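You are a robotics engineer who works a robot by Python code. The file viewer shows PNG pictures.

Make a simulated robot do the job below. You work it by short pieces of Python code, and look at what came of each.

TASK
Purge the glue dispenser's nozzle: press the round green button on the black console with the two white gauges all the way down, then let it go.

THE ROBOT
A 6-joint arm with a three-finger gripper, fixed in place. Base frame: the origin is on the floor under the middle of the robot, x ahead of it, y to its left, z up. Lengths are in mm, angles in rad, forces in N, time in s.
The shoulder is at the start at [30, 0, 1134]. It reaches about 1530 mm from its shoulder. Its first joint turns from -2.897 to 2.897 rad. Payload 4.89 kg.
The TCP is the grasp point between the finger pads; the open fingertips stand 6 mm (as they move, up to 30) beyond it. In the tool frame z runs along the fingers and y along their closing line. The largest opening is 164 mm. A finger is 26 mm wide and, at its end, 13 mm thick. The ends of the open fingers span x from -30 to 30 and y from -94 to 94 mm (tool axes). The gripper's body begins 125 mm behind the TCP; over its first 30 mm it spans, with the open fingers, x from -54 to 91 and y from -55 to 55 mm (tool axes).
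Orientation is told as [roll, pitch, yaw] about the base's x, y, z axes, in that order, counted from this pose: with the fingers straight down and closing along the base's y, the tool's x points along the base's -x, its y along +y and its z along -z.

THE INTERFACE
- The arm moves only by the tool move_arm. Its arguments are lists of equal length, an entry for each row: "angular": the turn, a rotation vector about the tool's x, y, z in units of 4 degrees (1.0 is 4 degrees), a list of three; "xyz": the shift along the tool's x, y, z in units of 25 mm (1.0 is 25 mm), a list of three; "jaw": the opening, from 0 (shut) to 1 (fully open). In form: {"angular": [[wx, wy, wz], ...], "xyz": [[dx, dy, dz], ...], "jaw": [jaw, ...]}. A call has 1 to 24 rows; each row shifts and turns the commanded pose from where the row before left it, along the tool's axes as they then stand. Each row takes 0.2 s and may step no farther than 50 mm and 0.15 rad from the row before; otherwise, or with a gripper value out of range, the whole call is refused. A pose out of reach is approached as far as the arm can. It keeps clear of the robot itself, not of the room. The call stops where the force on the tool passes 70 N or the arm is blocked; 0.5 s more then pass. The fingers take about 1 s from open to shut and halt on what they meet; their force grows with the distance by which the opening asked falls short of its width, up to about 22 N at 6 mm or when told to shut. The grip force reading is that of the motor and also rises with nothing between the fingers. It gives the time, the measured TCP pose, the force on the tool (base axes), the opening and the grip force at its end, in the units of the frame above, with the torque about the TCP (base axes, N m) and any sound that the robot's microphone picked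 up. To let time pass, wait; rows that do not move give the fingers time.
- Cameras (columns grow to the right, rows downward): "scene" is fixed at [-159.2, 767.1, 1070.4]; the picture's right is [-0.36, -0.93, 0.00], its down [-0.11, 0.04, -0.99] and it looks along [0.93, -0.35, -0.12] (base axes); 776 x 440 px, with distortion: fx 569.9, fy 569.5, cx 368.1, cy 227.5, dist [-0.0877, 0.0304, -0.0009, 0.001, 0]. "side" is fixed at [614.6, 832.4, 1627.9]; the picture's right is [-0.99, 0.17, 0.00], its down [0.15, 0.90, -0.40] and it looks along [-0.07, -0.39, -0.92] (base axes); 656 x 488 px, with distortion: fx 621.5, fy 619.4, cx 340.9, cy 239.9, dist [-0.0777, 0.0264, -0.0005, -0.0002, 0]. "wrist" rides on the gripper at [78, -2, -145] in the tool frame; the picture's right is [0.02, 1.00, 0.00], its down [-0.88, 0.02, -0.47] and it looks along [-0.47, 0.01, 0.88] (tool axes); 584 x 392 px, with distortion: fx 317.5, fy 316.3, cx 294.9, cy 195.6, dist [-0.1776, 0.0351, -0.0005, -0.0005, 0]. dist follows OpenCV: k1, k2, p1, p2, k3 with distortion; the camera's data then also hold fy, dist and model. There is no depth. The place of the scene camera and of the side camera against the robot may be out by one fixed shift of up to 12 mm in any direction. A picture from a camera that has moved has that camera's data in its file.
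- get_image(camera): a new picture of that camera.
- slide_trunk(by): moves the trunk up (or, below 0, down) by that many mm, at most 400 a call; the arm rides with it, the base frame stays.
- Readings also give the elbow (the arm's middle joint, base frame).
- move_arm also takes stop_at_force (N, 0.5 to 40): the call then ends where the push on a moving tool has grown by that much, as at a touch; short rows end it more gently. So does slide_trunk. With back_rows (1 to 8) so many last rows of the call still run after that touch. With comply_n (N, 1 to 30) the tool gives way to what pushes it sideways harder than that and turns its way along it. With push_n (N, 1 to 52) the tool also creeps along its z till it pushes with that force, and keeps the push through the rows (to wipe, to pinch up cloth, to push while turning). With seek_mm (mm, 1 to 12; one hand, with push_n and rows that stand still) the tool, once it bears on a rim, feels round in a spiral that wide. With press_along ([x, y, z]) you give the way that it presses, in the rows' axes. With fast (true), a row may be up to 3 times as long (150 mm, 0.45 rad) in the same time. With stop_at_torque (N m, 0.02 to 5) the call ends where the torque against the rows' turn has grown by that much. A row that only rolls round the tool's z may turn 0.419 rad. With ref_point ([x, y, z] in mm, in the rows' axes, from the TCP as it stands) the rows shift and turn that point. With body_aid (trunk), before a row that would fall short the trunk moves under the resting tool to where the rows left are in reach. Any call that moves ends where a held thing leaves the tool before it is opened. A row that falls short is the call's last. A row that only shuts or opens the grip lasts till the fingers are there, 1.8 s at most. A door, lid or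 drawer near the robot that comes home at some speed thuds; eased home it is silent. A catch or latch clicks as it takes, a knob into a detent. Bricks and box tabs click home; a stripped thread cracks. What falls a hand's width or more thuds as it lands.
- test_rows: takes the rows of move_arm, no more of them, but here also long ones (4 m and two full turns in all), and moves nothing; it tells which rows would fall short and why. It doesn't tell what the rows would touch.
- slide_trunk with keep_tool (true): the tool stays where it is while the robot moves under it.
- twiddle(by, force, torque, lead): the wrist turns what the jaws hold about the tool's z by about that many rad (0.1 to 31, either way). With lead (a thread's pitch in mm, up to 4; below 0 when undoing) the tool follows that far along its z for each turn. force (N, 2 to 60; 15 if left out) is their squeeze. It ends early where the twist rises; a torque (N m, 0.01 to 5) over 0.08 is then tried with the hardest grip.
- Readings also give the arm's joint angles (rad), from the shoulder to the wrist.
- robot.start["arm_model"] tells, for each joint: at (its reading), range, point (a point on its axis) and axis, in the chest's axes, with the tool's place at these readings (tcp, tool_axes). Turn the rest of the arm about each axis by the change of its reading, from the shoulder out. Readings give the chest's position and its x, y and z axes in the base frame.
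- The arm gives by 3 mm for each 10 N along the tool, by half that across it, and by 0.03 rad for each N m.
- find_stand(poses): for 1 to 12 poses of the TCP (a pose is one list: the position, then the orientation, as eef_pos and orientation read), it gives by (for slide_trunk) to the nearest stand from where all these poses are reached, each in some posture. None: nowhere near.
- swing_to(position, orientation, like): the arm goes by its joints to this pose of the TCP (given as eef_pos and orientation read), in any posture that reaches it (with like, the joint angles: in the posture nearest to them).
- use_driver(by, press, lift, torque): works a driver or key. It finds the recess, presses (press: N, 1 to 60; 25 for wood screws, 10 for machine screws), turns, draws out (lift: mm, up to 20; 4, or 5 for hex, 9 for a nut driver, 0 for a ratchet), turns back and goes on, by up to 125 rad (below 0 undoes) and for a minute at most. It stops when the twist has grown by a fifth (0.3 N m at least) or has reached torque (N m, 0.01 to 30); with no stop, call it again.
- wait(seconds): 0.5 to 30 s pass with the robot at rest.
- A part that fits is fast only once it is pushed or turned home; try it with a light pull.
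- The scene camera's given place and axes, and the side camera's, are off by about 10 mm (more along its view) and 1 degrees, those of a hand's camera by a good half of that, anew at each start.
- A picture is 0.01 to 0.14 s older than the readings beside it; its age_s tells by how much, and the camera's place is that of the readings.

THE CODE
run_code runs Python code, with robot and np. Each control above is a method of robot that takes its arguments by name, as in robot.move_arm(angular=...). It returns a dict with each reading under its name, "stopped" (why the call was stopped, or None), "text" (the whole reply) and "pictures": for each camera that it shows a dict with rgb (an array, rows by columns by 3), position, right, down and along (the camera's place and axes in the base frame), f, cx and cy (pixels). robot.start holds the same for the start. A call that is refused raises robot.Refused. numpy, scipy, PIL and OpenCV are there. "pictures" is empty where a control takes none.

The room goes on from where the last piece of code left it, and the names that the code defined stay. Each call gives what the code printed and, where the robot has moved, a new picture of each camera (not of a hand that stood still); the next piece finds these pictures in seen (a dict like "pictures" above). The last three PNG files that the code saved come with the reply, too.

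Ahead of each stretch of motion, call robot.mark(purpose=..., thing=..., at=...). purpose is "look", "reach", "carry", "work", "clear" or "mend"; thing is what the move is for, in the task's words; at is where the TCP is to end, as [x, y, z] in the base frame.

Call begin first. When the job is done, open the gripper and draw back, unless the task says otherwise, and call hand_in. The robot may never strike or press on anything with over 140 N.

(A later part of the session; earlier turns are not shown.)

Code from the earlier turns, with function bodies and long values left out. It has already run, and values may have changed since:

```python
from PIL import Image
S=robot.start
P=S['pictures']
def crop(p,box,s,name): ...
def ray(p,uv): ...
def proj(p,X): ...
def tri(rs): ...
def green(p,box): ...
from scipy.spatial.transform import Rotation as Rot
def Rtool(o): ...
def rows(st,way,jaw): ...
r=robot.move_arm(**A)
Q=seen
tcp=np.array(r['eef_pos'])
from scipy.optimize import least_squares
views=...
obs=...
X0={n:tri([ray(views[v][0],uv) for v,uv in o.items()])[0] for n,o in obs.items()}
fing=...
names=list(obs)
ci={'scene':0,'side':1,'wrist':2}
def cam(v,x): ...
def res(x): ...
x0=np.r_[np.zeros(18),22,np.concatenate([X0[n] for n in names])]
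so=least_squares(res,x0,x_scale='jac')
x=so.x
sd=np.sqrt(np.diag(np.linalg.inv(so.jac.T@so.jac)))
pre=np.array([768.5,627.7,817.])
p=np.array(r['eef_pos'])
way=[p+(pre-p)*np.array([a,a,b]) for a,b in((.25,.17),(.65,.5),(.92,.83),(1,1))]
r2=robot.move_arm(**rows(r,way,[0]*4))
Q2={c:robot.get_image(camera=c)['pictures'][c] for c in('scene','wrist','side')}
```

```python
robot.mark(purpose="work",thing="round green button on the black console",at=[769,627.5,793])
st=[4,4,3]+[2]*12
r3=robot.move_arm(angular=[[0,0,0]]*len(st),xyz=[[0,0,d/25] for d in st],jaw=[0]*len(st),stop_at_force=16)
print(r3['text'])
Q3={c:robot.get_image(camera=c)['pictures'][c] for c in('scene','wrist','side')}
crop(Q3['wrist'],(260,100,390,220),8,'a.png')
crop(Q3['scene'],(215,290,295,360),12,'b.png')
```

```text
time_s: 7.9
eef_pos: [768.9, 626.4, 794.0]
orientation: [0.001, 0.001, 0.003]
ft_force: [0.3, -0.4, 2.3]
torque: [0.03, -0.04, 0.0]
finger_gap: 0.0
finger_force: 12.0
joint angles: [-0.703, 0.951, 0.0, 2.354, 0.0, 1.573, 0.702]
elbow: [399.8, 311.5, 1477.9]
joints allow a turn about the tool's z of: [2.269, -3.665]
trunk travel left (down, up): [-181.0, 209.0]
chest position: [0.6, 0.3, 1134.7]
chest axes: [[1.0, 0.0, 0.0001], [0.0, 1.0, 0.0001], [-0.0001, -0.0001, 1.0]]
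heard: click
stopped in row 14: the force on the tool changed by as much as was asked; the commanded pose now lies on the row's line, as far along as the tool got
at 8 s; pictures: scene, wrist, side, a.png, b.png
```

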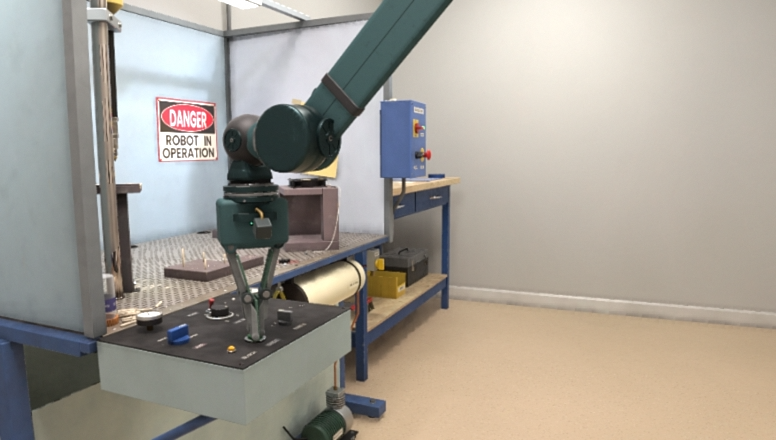

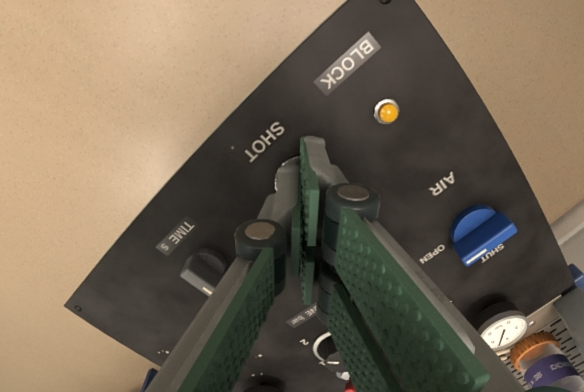

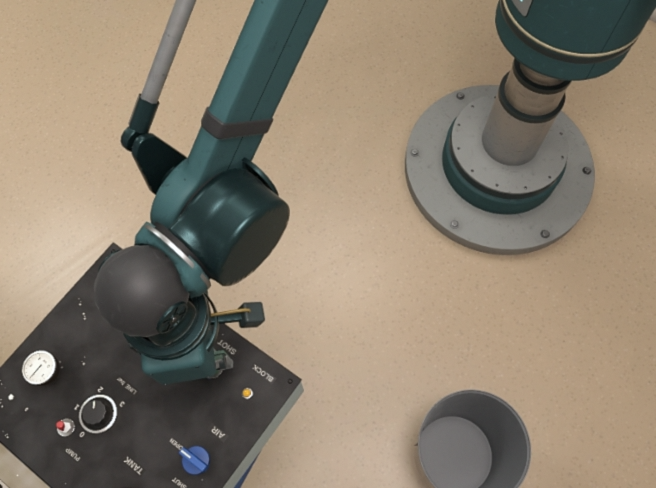

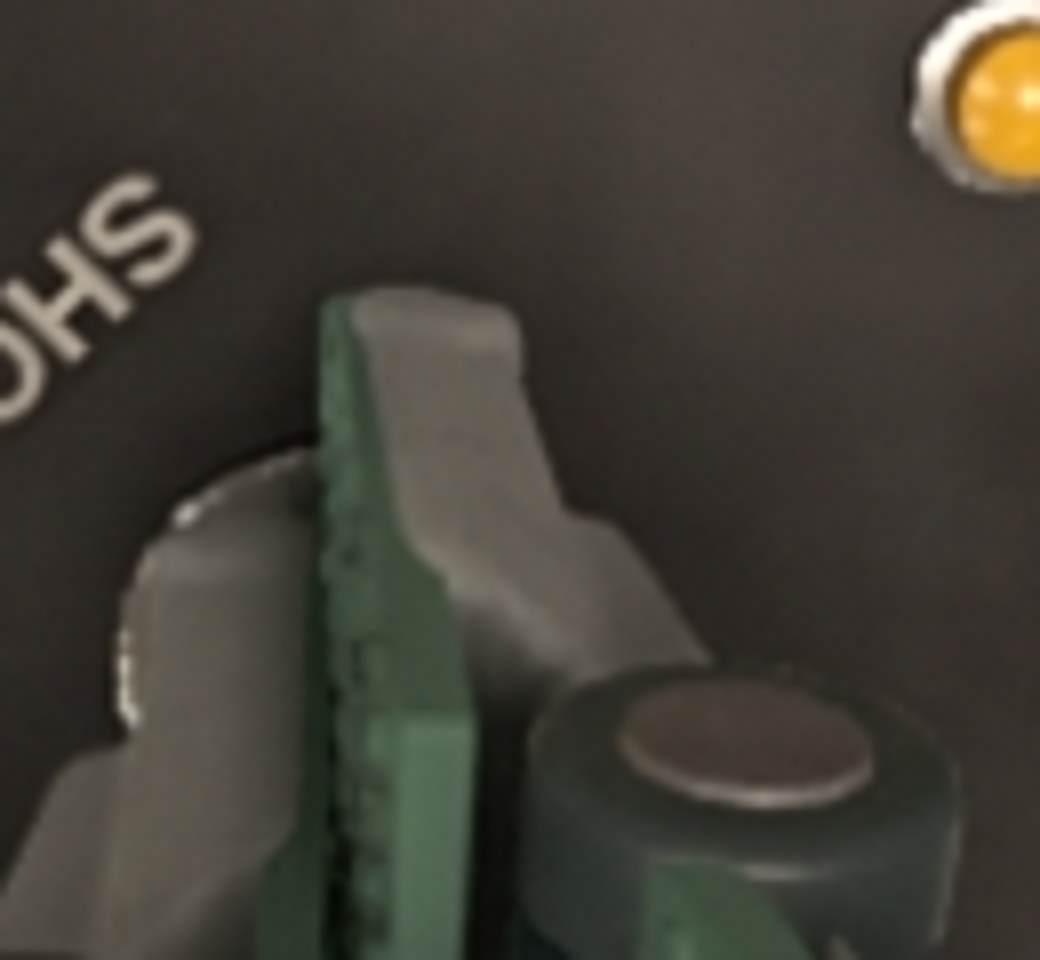

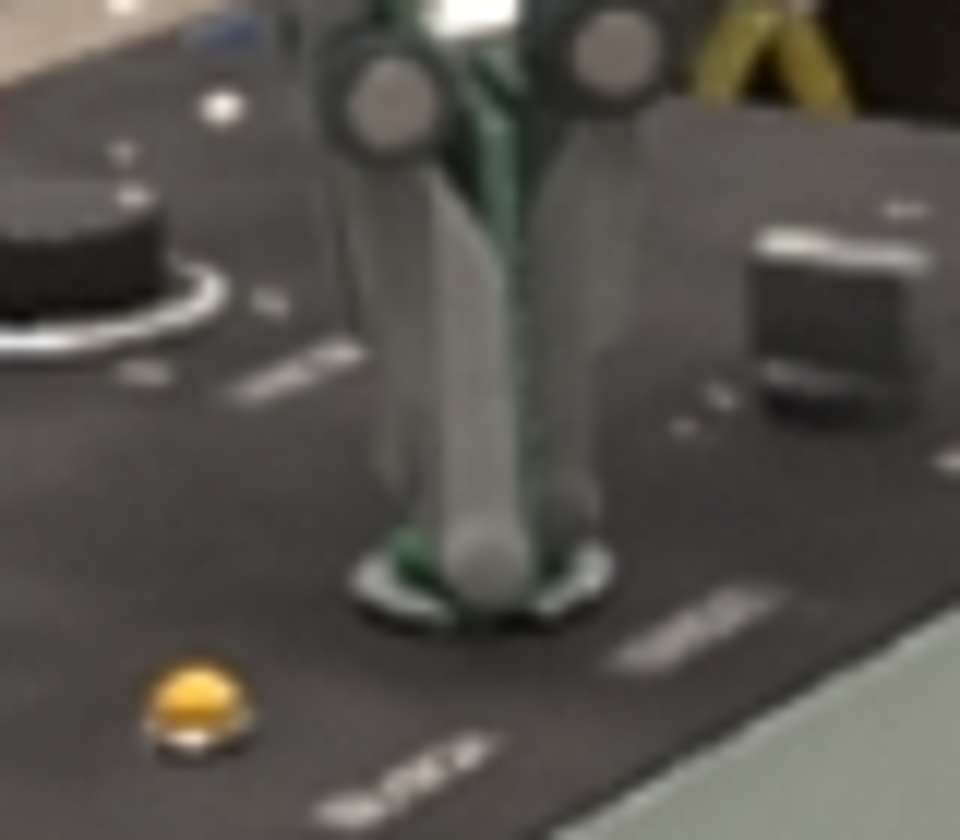

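```python
robot.mark(purpose="clear",thing="round green button on the black console",at=[769,626.5,944])
st=[8,20,30,32,28,20,12]
r4=robot.move_arm(angular=[[0,0,0]]*len(st),xyz=[[0,0,-d/25] for d in st],jaw=[0,0,.25,.5,.75,1,1])
print(r4['text'])
Q4={c:robot.get_image(camera=c)['pictures'][c] for c in('scene','wrist','side')}
crop(Q4['scene'],(215,290,295,360),12,'b.png')
a=np.hstack([np.asarray(P['scene']['rgb'])[100:380,80:310],np.asarray(Q4['scene']['rgb'])[100:380,80:310]]).astype(np.uint8)
Image.fromarray(a).resize((a.shape[1]*3,a.shape[0]*3),Image.BICUBIC).save('a.png')
```

```text
time_s: 9.8
eef_pos: [770.0, 628.1, 944.8]
orientation: [-0.003, 0.0, 0.003]
ft_force: [0.9, 1.0, 0.6]
torque: [-0.01, 0.02, 0.01]
finger_gap: 163.9
finger_force: 0.0
joint angles: [-0.705, 0.789, 0.0, 2.175, -0.002, 1.573, 0.702]
elbow: [352.0, 272.2, 1552.0]
joints allow a turn about the tool's z of: [2.269, -3.665]
trunk travel left (down, up): [-181.0, 209.0]
chest position: [0.9, 0.5, 1134.8]
chest axes: [[1.0, 0.0, -0.0002], [0.0, 1.0, -0.0001], [0.0002, 0.0001, 1.0]]
at 10 s; pictures: scene, wrist, side, b.png, a.png
```

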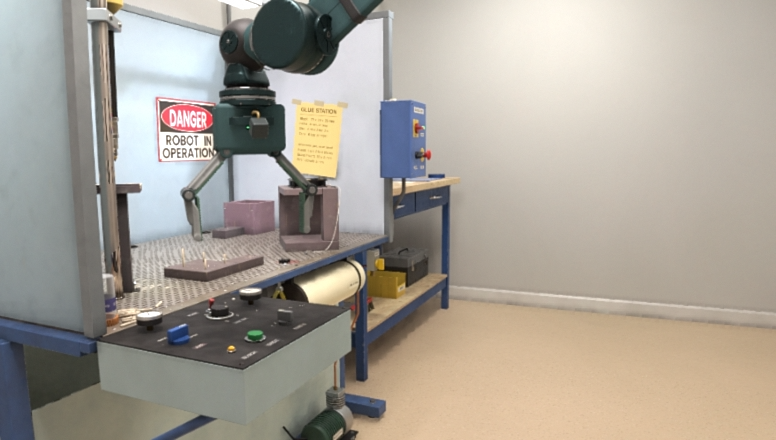

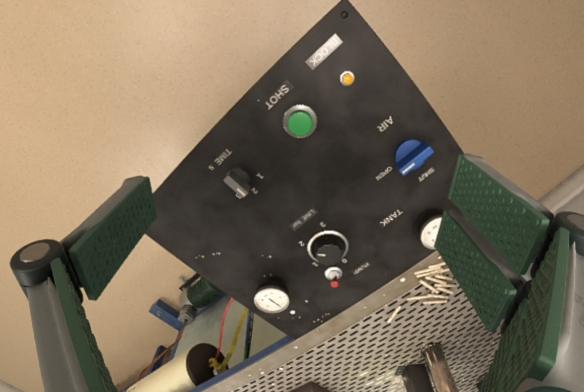

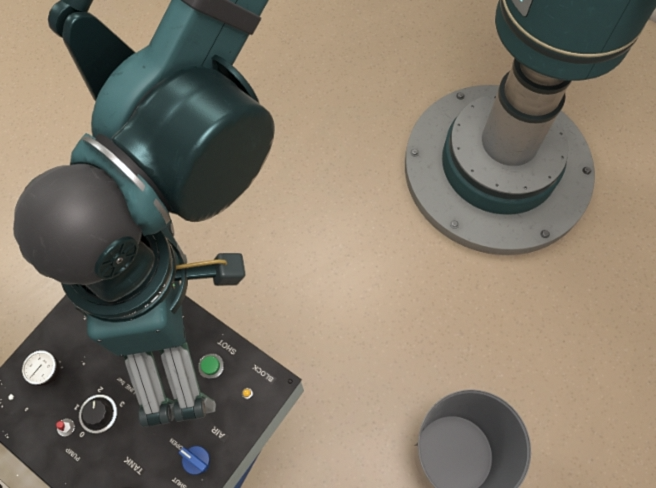

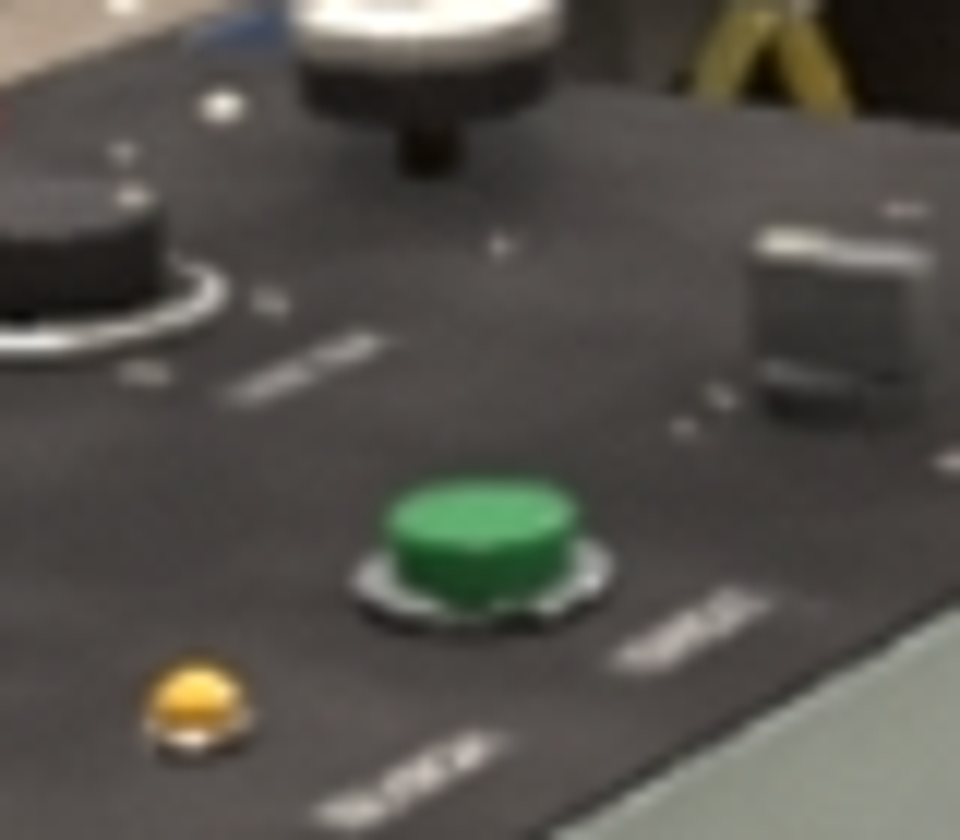

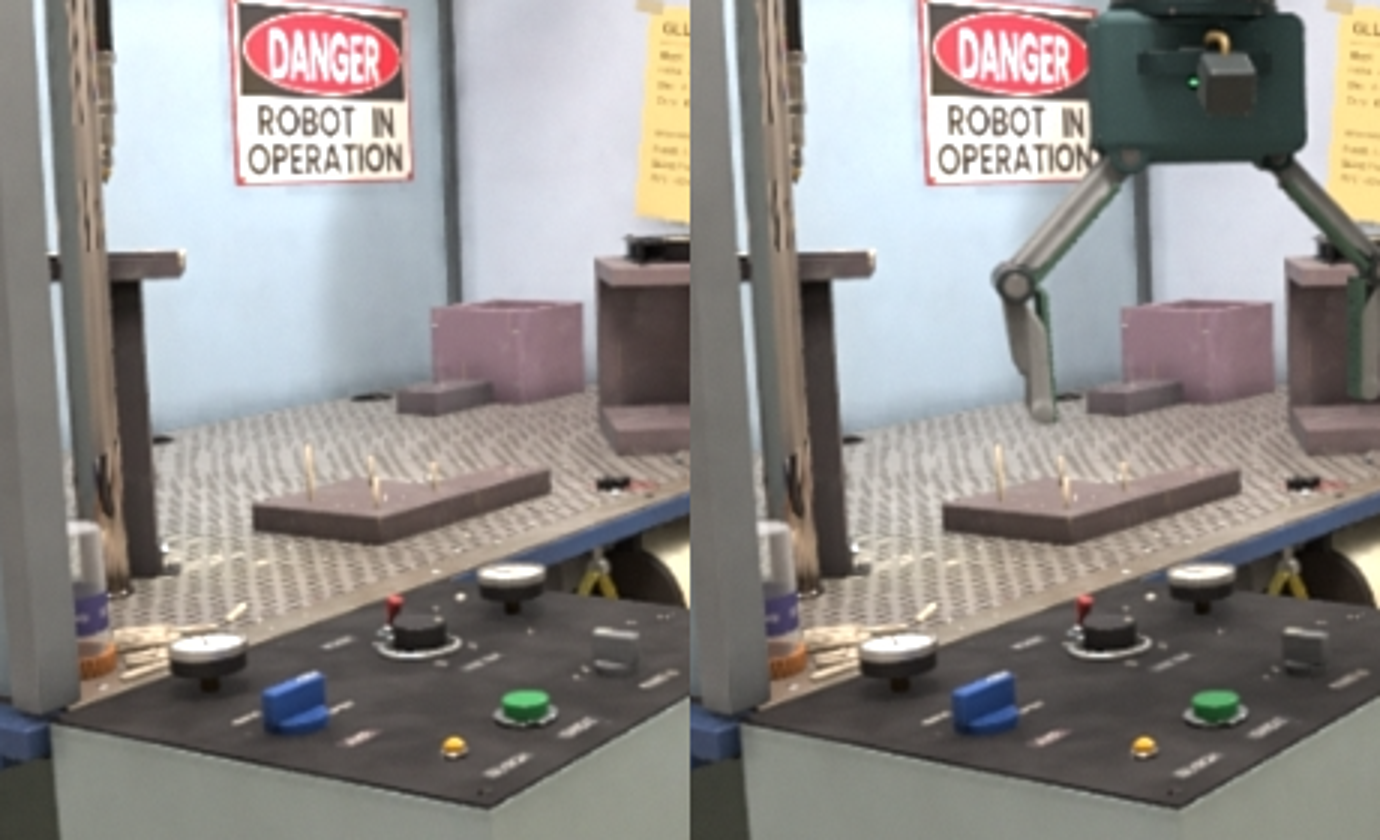

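Request:
hand_in()

```text
Handed in.
```

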